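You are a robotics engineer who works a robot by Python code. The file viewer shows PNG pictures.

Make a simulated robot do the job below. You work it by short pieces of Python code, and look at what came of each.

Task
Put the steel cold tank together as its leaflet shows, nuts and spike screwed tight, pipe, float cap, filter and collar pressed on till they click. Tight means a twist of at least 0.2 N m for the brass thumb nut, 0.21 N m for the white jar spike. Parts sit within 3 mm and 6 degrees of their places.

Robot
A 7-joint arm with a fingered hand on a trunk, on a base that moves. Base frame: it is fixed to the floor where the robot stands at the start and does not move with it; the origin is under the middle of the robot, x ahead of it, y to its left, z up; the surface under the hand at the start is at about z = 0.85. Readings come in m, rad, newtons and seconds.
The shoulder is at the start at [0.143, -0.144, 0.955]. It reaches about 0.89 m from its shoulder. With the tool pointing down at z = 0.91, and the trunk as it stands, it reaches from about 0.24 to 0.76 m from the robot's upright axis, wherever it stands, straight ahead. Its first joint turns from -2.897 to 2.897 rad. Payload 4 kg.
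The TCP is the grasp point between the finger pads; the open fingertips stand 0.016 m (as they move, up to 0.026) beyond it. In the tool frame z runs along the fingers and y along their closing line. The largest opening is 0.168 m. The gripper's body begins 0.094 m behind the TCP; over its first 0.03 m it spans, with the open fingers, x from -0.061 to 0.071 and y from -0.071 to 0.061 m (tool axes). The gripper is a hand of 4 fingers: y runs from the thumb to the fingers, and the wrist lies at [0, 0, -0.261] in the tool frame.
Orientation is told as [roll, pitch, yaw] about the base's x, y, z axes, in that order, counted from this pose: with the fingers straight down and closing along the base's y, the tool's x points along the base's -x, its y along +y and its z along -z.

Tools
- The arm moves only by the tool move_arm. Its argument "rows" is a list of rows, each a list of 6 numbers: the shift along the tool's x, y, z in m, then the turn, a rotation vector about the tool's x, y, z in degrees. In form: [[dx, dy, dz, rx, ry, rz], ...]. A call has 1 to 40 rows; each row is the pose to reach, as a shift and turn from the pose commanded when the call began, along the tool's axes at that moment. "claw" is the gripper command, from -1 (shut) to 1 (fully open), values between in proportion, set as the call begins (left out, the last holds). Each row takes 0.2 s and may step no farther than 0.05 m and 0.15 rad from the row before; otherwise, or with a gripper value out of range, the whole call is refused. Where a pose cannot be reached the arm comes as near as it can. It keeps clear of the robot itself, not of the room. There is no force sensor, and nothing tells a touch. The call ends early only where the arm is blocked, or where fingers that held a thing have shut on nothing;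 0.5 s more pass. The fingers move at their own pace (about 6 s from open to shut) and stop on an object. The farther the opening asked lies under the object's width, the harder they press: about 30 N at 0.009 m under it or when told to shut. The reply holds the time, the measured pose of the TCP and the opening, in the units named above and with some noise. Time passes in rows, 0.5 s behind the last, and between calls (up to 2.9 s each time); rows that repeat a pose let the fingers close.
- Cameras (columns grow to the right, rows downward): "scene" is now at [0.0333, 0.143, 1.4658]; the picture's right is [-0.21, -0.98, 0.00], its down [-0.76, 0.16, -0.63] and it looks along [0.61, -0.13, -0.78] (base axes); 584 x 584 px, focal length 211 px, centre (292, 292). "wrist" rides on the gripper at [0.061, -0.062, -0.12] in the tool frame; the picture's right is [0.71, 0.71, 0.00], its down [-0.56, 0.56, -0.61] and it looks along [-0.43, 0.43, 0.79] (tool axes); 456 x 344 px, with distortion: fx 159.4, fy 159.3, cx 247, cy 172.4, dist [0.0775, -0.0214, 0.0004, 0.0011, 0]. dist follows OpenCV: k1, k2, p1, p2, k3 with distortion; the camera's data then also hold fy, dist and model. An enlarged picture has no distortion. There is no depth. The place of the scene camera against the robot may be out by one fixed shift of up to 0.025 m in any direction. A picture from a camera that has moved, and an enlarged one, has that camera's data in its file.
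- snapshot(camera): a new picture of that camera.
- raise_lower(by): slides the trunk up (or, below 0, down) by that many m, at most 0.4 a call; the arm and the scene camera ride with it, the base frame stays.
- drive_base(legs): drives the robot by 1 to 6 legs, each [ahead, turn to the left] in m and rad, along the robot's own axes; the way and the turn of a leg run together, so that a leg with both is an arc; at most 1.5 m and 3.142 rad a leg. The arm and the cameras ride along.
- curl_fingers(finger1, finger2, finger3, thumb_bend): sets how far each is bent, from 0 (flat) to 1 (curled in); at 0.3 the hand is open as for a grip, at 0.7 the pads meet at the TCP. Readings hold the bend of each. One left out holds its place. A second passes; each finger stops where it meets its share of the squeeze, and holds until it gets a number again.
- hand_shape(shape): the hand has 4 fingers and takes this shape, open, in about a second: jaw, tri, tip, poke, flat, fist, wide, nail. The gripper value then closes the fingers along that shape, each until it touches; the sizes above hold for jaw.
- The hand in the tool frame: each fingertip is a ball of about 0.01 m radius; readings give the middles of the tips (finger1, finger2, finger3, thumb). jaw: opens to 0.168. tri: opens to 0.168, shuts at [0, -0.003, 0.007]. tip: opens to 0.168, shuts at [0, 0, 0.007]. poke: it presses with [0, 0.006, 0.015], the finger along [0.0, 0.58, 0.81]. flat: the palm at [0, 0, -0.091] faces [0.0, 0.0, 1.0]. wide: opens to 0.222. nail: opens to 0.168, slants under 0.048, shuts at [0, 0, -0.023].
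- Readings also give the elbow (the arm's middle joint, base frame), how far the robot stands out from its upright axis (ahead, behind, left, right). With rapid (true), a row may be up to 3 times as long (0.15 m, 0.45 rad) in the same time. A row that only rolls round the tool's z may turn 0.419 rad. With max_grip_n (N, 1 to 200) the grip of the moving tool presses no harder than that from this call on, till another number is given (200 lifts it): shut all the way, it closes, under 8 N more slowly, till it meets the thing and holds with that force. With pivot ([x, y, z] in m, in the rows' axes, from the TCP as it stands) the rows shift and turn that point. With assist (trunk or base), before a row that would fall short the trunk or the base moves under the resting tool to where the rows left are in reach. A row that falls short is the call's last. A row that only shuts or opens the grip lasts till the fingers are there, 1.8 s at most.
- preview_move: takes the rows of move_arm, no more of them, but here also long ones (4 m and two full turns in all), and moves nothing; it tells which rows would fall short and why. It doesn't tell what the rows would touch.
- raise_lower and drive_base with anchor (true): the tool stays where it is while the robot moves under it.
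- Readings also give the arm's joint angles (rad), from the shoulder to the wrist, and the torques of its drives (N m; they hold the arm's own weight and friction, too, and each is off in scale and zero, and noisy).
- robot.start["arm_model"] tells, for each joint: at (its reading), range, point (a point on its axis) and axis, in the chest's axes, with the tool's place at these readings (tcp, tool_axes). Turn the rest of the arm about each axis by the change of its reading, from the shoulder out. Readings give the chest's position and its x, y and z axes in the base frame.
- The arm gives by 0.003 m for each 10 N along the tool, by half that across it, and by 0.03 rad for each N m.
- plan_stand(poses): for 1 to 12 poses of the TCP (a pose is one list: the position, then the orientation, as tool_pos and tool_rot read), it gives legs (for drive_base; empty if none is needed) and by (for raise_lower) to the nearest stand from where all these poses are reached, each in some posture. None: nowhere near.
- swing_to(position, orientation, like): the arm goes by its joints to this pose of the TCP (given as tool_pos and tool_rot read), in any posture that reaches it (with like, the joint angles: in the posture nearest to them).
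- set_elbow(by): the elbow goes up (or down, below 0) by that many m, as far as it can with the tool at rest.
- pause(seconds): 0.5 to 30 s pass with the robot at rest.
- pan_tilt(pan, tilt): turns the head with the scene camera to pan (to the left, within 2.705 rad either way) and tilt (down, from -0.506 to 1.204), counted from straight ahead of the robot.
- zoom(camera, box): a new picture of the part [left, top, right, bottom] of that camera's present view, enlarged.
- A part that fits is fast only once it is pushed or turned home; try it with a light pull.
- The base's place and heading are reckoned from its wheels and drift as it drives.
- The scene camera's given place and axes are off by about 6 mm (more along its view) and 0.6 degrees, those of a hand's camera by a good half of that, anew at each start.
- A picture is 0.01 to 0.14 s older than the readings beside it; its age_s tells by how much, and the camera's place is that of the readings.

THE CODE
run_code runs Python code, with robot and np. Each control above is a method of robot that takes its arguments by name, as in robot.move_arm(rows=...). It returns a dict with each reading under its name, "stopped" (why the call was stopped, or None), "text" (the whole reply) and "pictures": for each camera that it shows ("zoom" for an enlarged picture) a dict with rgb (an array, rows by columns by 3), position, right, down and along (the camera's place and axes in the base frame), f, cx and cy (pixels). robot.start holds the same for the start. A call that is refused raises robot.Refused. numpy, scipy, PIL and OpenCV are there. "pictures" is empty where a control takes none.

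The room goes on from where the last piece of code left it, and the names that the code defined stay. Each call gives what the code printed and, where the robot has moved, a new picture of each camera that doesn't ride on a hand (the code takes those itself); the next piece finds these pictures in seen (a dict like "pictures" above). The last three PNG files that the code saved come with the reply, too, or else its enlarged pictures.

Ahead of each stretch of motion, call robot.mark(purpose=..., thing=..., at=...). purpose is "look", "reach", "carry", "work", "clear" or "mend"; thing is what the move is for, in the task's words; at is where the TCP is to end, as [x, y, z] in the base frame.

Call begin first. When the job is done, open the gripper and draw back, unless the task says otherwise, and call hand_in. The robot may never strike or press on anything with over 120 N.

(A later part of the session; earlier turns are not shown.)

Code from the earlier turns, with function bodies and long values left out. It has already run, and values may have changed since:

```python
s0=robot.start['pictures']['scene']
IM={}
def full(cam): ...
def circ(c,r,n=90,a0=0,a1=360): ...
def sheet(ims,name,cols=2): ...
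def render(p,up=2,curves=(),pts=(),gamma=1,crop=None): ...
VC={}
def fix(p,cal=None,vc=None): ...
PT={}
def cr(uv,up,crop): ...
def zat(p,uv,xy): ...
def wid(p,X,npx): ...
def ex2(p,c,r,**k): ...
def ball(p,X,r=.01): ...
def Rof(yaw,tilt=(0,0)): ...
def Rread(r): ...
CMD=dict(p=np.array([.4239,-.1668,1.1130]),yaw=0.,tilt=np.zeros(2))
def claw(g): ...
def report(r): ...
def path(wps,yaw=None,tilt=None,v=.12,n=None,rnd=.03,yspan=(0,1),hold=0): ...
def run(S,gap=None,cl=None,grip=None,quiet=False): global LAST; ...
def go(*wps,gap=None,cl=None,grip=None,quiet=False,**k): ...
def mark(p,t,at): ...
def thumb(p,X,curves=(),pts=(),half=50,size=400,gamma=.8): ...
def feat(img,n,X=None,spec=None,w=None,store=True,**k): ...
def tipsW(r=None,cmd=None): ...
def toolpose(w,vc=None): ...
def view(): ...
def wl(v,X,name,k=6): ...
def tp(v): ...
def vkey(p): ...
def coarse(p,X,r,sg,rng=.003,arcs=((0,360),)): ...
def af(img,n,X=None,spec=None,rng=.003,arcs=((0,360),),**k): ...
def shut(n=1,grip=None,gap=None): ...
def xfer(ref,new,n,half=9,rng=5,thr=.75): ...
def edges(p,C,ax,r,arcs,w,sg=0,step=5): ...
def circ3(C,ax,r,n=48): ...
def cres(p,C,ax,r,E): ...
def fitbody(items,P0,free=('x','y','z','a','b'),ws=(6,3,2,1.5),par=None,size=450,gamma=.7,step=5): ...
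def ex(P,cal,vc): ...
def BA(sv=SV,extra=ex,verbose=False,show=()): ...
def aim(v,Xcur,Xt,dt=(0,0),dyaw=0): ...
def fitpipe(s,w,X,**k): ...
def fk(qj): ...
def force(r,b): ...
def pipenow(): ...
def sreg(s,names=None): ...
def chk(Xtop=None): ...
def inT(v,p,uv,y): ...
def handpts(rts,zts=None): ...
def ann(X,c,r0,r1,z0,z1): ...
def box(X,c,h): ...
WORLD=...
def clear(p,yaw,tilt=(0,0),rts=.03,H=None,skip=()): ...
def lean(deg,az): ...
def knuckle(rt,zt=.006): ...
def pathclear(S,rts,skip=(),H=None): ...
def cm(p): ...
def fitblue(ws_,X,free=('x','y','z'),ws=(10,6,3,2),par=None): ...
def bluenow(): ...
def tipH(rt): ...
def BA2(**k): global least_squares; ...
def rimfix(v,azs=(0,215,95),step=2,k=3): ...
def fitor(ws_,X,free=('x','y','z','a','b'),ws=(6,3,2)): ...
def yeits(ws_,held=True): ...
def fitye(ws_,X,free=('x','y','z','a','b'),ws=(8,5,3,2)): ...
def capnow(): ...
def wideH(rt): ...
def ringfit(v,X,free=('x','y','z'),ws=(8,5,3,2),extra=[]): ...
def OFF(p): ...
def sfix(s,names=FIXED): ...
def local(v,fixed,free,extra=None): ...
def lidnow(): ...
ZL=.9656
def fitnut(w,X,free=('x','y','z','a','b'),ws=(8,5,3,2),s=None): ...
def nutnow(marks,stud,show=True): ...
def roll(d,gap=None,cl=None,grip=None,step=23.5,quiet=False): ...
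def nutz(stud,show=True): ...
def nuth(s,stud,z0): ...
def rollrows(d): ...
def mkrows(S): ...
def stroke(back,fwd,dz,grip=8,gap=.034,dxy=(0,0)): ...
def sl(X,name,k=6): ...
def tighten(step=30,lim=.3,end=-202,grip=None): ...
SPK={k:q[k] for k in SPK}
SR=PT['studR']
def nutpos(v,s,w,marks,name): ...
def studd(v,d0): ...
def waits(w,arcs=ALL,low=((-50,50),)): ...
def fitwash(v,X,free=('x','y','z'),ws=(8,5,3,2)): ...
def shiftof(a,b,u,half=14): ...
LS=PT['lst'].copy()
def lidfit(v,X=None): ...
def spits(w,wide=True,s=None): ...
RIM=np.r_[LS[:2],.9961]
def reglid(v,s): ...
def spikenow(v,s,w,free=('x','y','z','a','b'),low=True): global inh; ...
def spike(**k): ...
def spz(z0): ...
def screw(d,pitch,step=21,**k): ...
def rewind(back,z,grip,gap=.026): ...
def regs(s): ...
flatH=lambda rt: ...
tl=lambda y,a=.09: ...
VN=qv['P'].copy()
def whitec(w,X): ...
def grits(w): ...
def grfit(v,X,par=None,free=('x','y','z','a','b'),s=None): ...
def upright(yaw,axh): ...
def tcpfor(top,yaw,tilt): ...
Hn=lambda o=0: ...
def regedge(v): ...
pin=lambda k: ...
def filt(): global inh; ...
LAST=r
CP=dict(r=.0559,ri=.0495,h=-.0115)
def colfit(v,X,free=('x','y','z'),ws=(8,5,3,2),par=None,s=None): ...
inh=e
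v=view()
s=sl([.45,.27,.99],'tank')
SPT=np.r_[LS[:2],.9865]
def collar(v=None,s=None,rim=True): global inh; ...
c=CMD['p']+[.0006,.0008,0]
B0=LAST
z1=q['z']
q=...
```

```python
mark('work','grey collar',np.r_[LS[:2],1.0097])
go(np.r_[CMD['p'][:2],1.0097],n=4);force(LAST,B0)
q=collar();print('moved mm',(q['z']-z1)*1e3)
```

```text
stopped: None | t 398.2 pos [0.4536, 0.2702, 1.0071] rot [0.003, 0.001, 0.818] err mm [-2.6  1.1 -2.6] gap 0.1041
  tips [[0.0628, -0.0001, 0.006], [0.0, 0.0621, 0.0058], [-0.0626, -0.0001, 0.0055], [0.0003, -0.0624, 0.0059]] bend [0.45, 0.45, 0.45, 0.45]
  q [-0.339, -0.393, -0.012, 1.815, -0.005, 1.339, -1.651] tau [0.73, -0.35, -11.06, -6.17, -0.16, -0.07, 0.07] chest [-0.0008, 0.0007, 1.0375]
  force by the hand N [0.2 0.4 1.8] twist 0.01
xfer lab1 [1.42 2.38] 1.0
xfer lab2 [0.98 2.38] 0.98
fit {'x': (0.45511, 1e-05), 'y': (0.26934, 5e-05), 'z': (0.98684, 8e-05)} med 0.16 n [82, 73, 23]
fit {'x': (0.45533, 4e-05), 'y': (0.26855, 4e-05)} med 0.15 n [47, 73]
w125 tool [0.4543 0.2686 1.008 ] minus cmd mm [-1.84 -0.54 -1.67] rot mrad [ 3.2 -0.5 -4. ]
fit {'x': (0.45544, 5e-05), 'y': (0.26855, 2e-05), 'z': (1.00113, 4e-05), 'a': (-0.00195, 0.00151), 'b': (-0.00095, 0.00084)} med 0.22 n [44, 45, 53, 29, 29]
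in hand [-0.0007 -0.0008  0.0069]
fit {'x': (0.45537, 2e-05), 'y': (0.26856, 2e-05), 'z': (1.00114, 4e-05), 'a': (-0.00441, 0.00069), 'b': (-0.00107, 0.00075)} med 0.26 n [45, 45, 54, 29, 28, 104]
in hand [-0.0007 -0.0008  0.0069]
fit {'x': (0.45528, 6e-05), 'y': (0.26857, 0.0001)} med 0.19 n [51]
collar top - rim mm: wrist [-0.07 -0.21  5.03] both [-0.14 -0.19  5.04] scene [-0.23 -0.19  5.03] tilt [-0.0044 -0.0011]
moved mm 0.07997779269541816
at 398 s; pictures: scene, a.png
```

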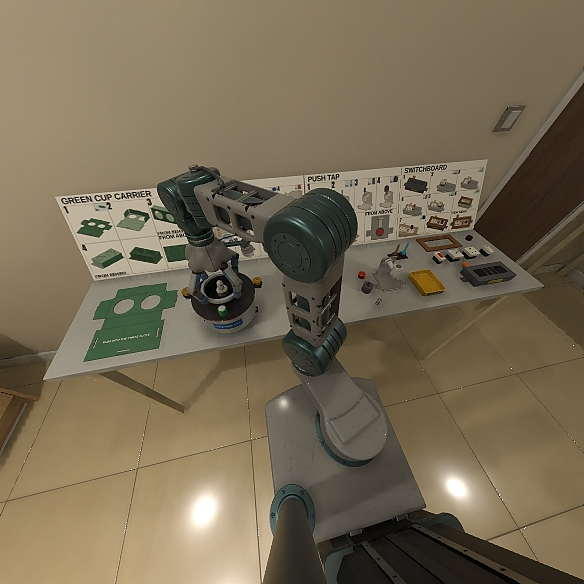

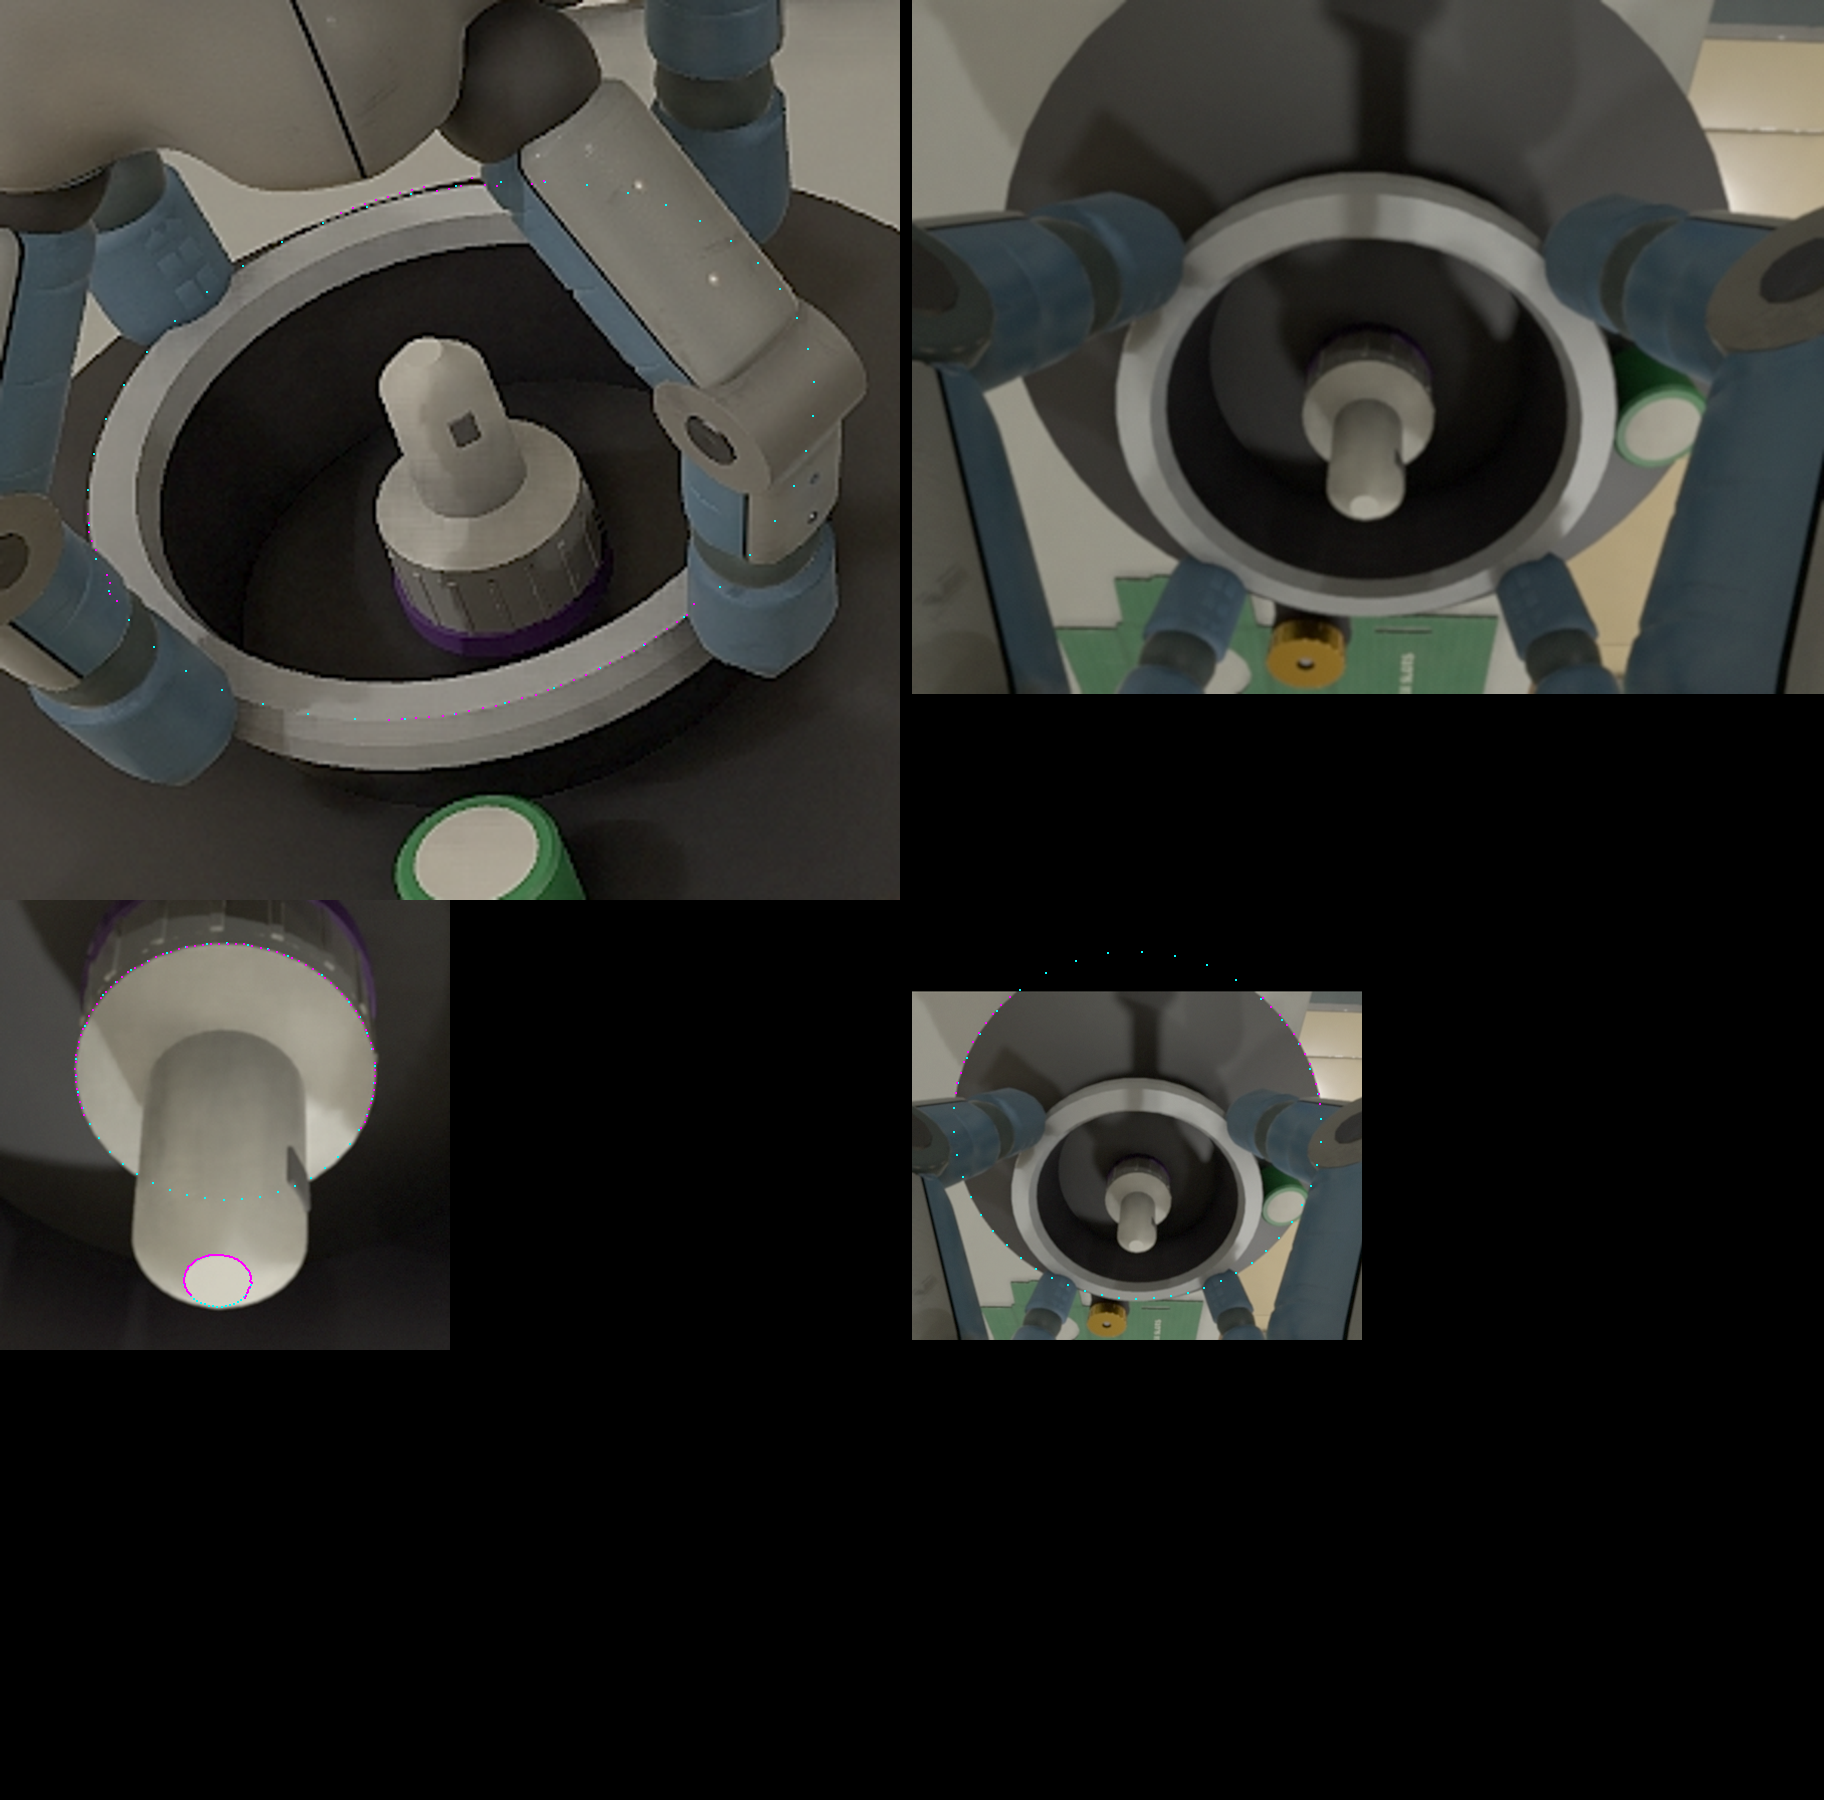

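```python
mark('clear','grey collar',[.45,-.04,1.11])
go(np.r_[CMD['p'][:2],1.008],n=1,gap=.126,quiet=True);print(LAST['finger_gap'])
assert LAST['finger_gap']>.113
WORLD['collar']=lambda X:ann(X,LS[:2],.045,.057,.989,1.0015)
S=path([np.r_[CMD['p'][:2],1.10],[.45,-.04,1.11]],v=.14,rnd=.04,yaw=20,yspan=(.35,1));print(pathclear(S,.068),pathclear(S,.094))
pv=robot.preview_move(rows=mkrows(S))['text'];assert pv.startswith('every'),pv
run(S,cl=1)
v=view();s=sl([.45,.27,.95],'tank');sfix(s,['lab1','lab2'])
cv=[circ(np.r_[LS[:2],1.0011],.0559,40),circ(np.r_[VN[:2],.9877],.009,16),circ(np.r_[PT['studL'][:2],.9796],.0033,10),circ(np.r_[SR[:2],.9796],.0033,10),circ(np.r_[LS[:2],1.0207],.003,10)]
s2=sl([.78,.16,.97],'leaf',4.2)
sheet([render(fix(s),1.6,cv,gamma=.7),render(fix(s2),1.6,gamma=.8)],'a.png')
sf=full('scene');sheet([render(s0,2.0,crop=(40,170,530,390)),render(sf,2.0,crop=(40,170,530,390))],'b.png',1)
```

```text
0.1187
((0.0001, 'collar', 'd0'), 0) ((0.0252, 'collar', 'd0'), 0)
stopped: None | t 402.3 pos [0.4492, -0.0394, 1.1101] rot [0.003, -0.002, 0.351] err mm [-0.8  0.6  0.1] gap 0.168
  tips [[0.0939, 0.0, 0.0073], [0.0003, 0.094, 0.0065], [-0.0948, -0.0002, 0.007], [-0.0008, -0.0942, 0.0071]] bend [0.3, 0.3, 0.3, 0.3]
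  q [0.213, -0.199, -0.337, 1.772, 0.031, 1.707, -1.967] tau [0.58, -0.09, -4.58, -5.27, -0.18, 0.0, 0.09] chest [-0.0009, 0.0004, 1.0376]
xfer lab1 [0.93 2.57] 1.0
xfer lab2 [0.53 2.57] 0.99
at 402 s; pictures: scene, a.png, b.png
```

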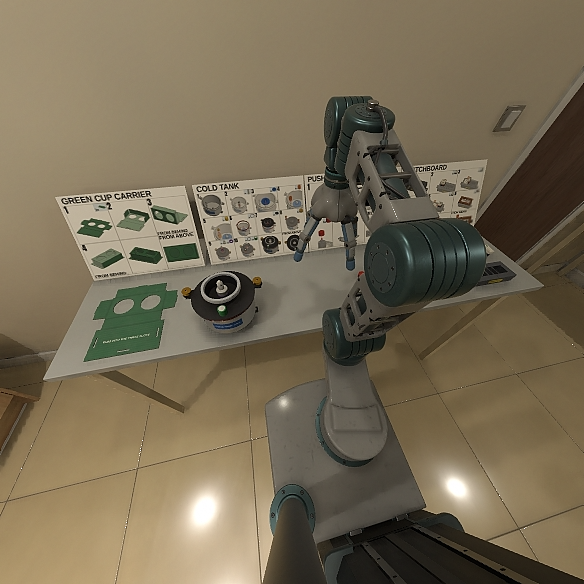

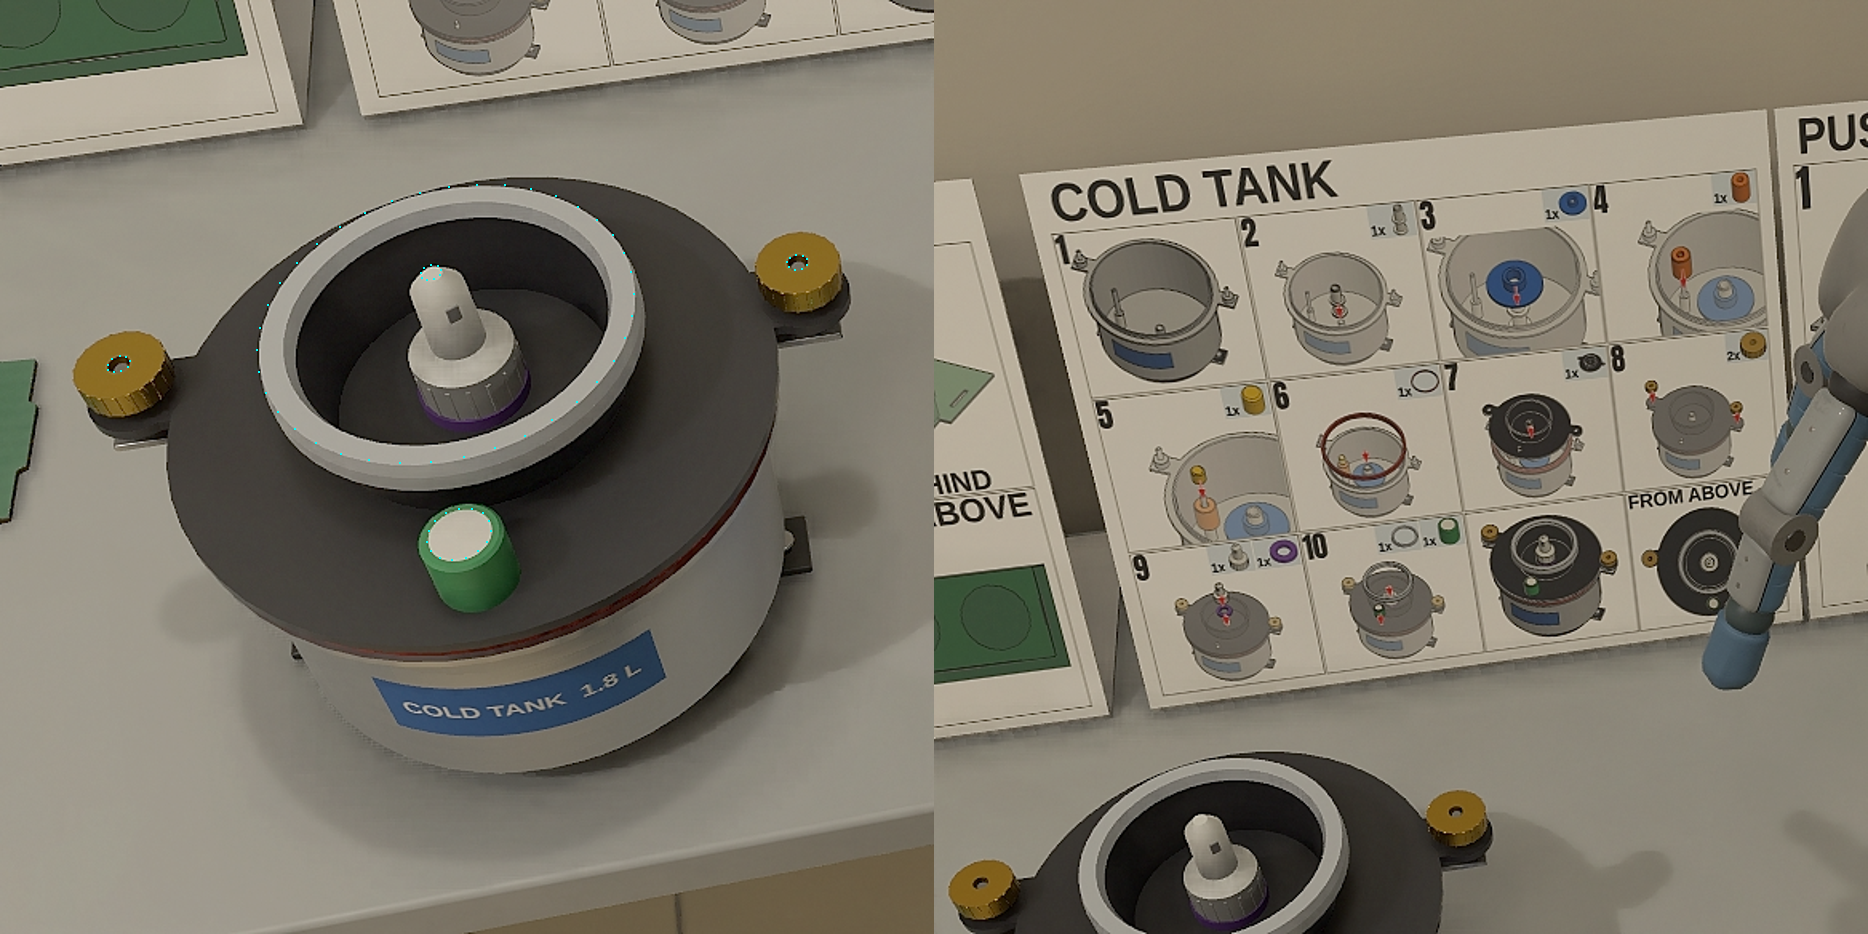

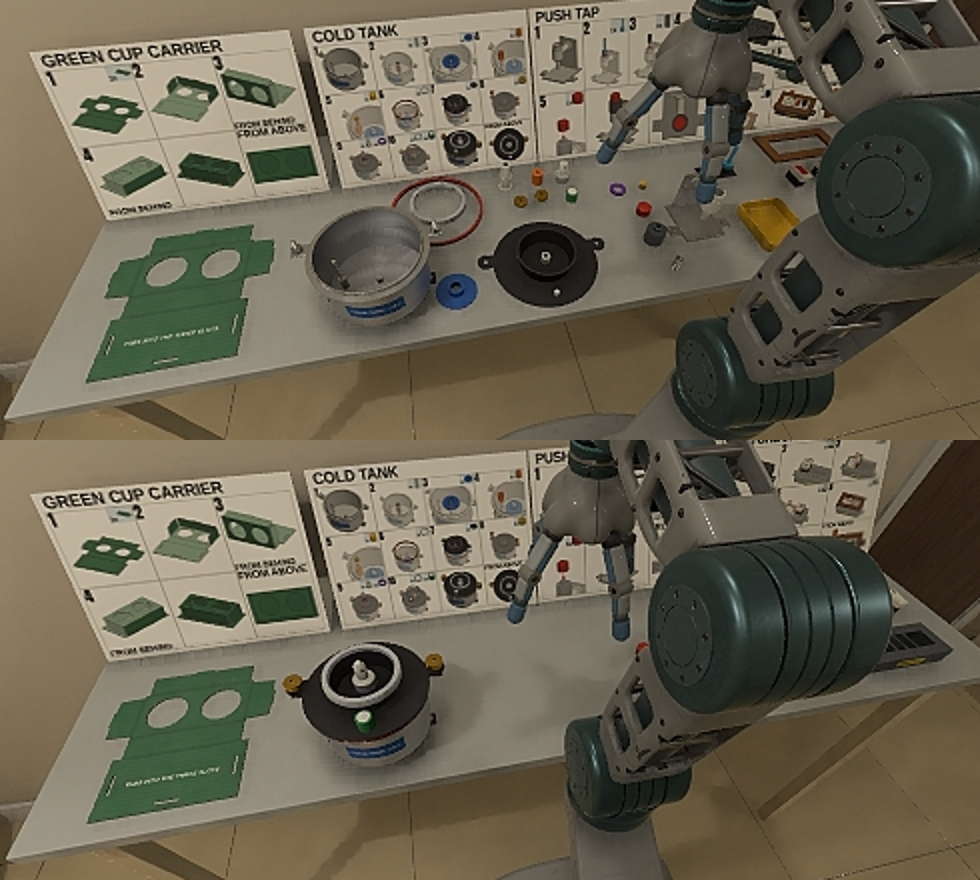

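Request:
hand_in()

```text
Handed in.
```

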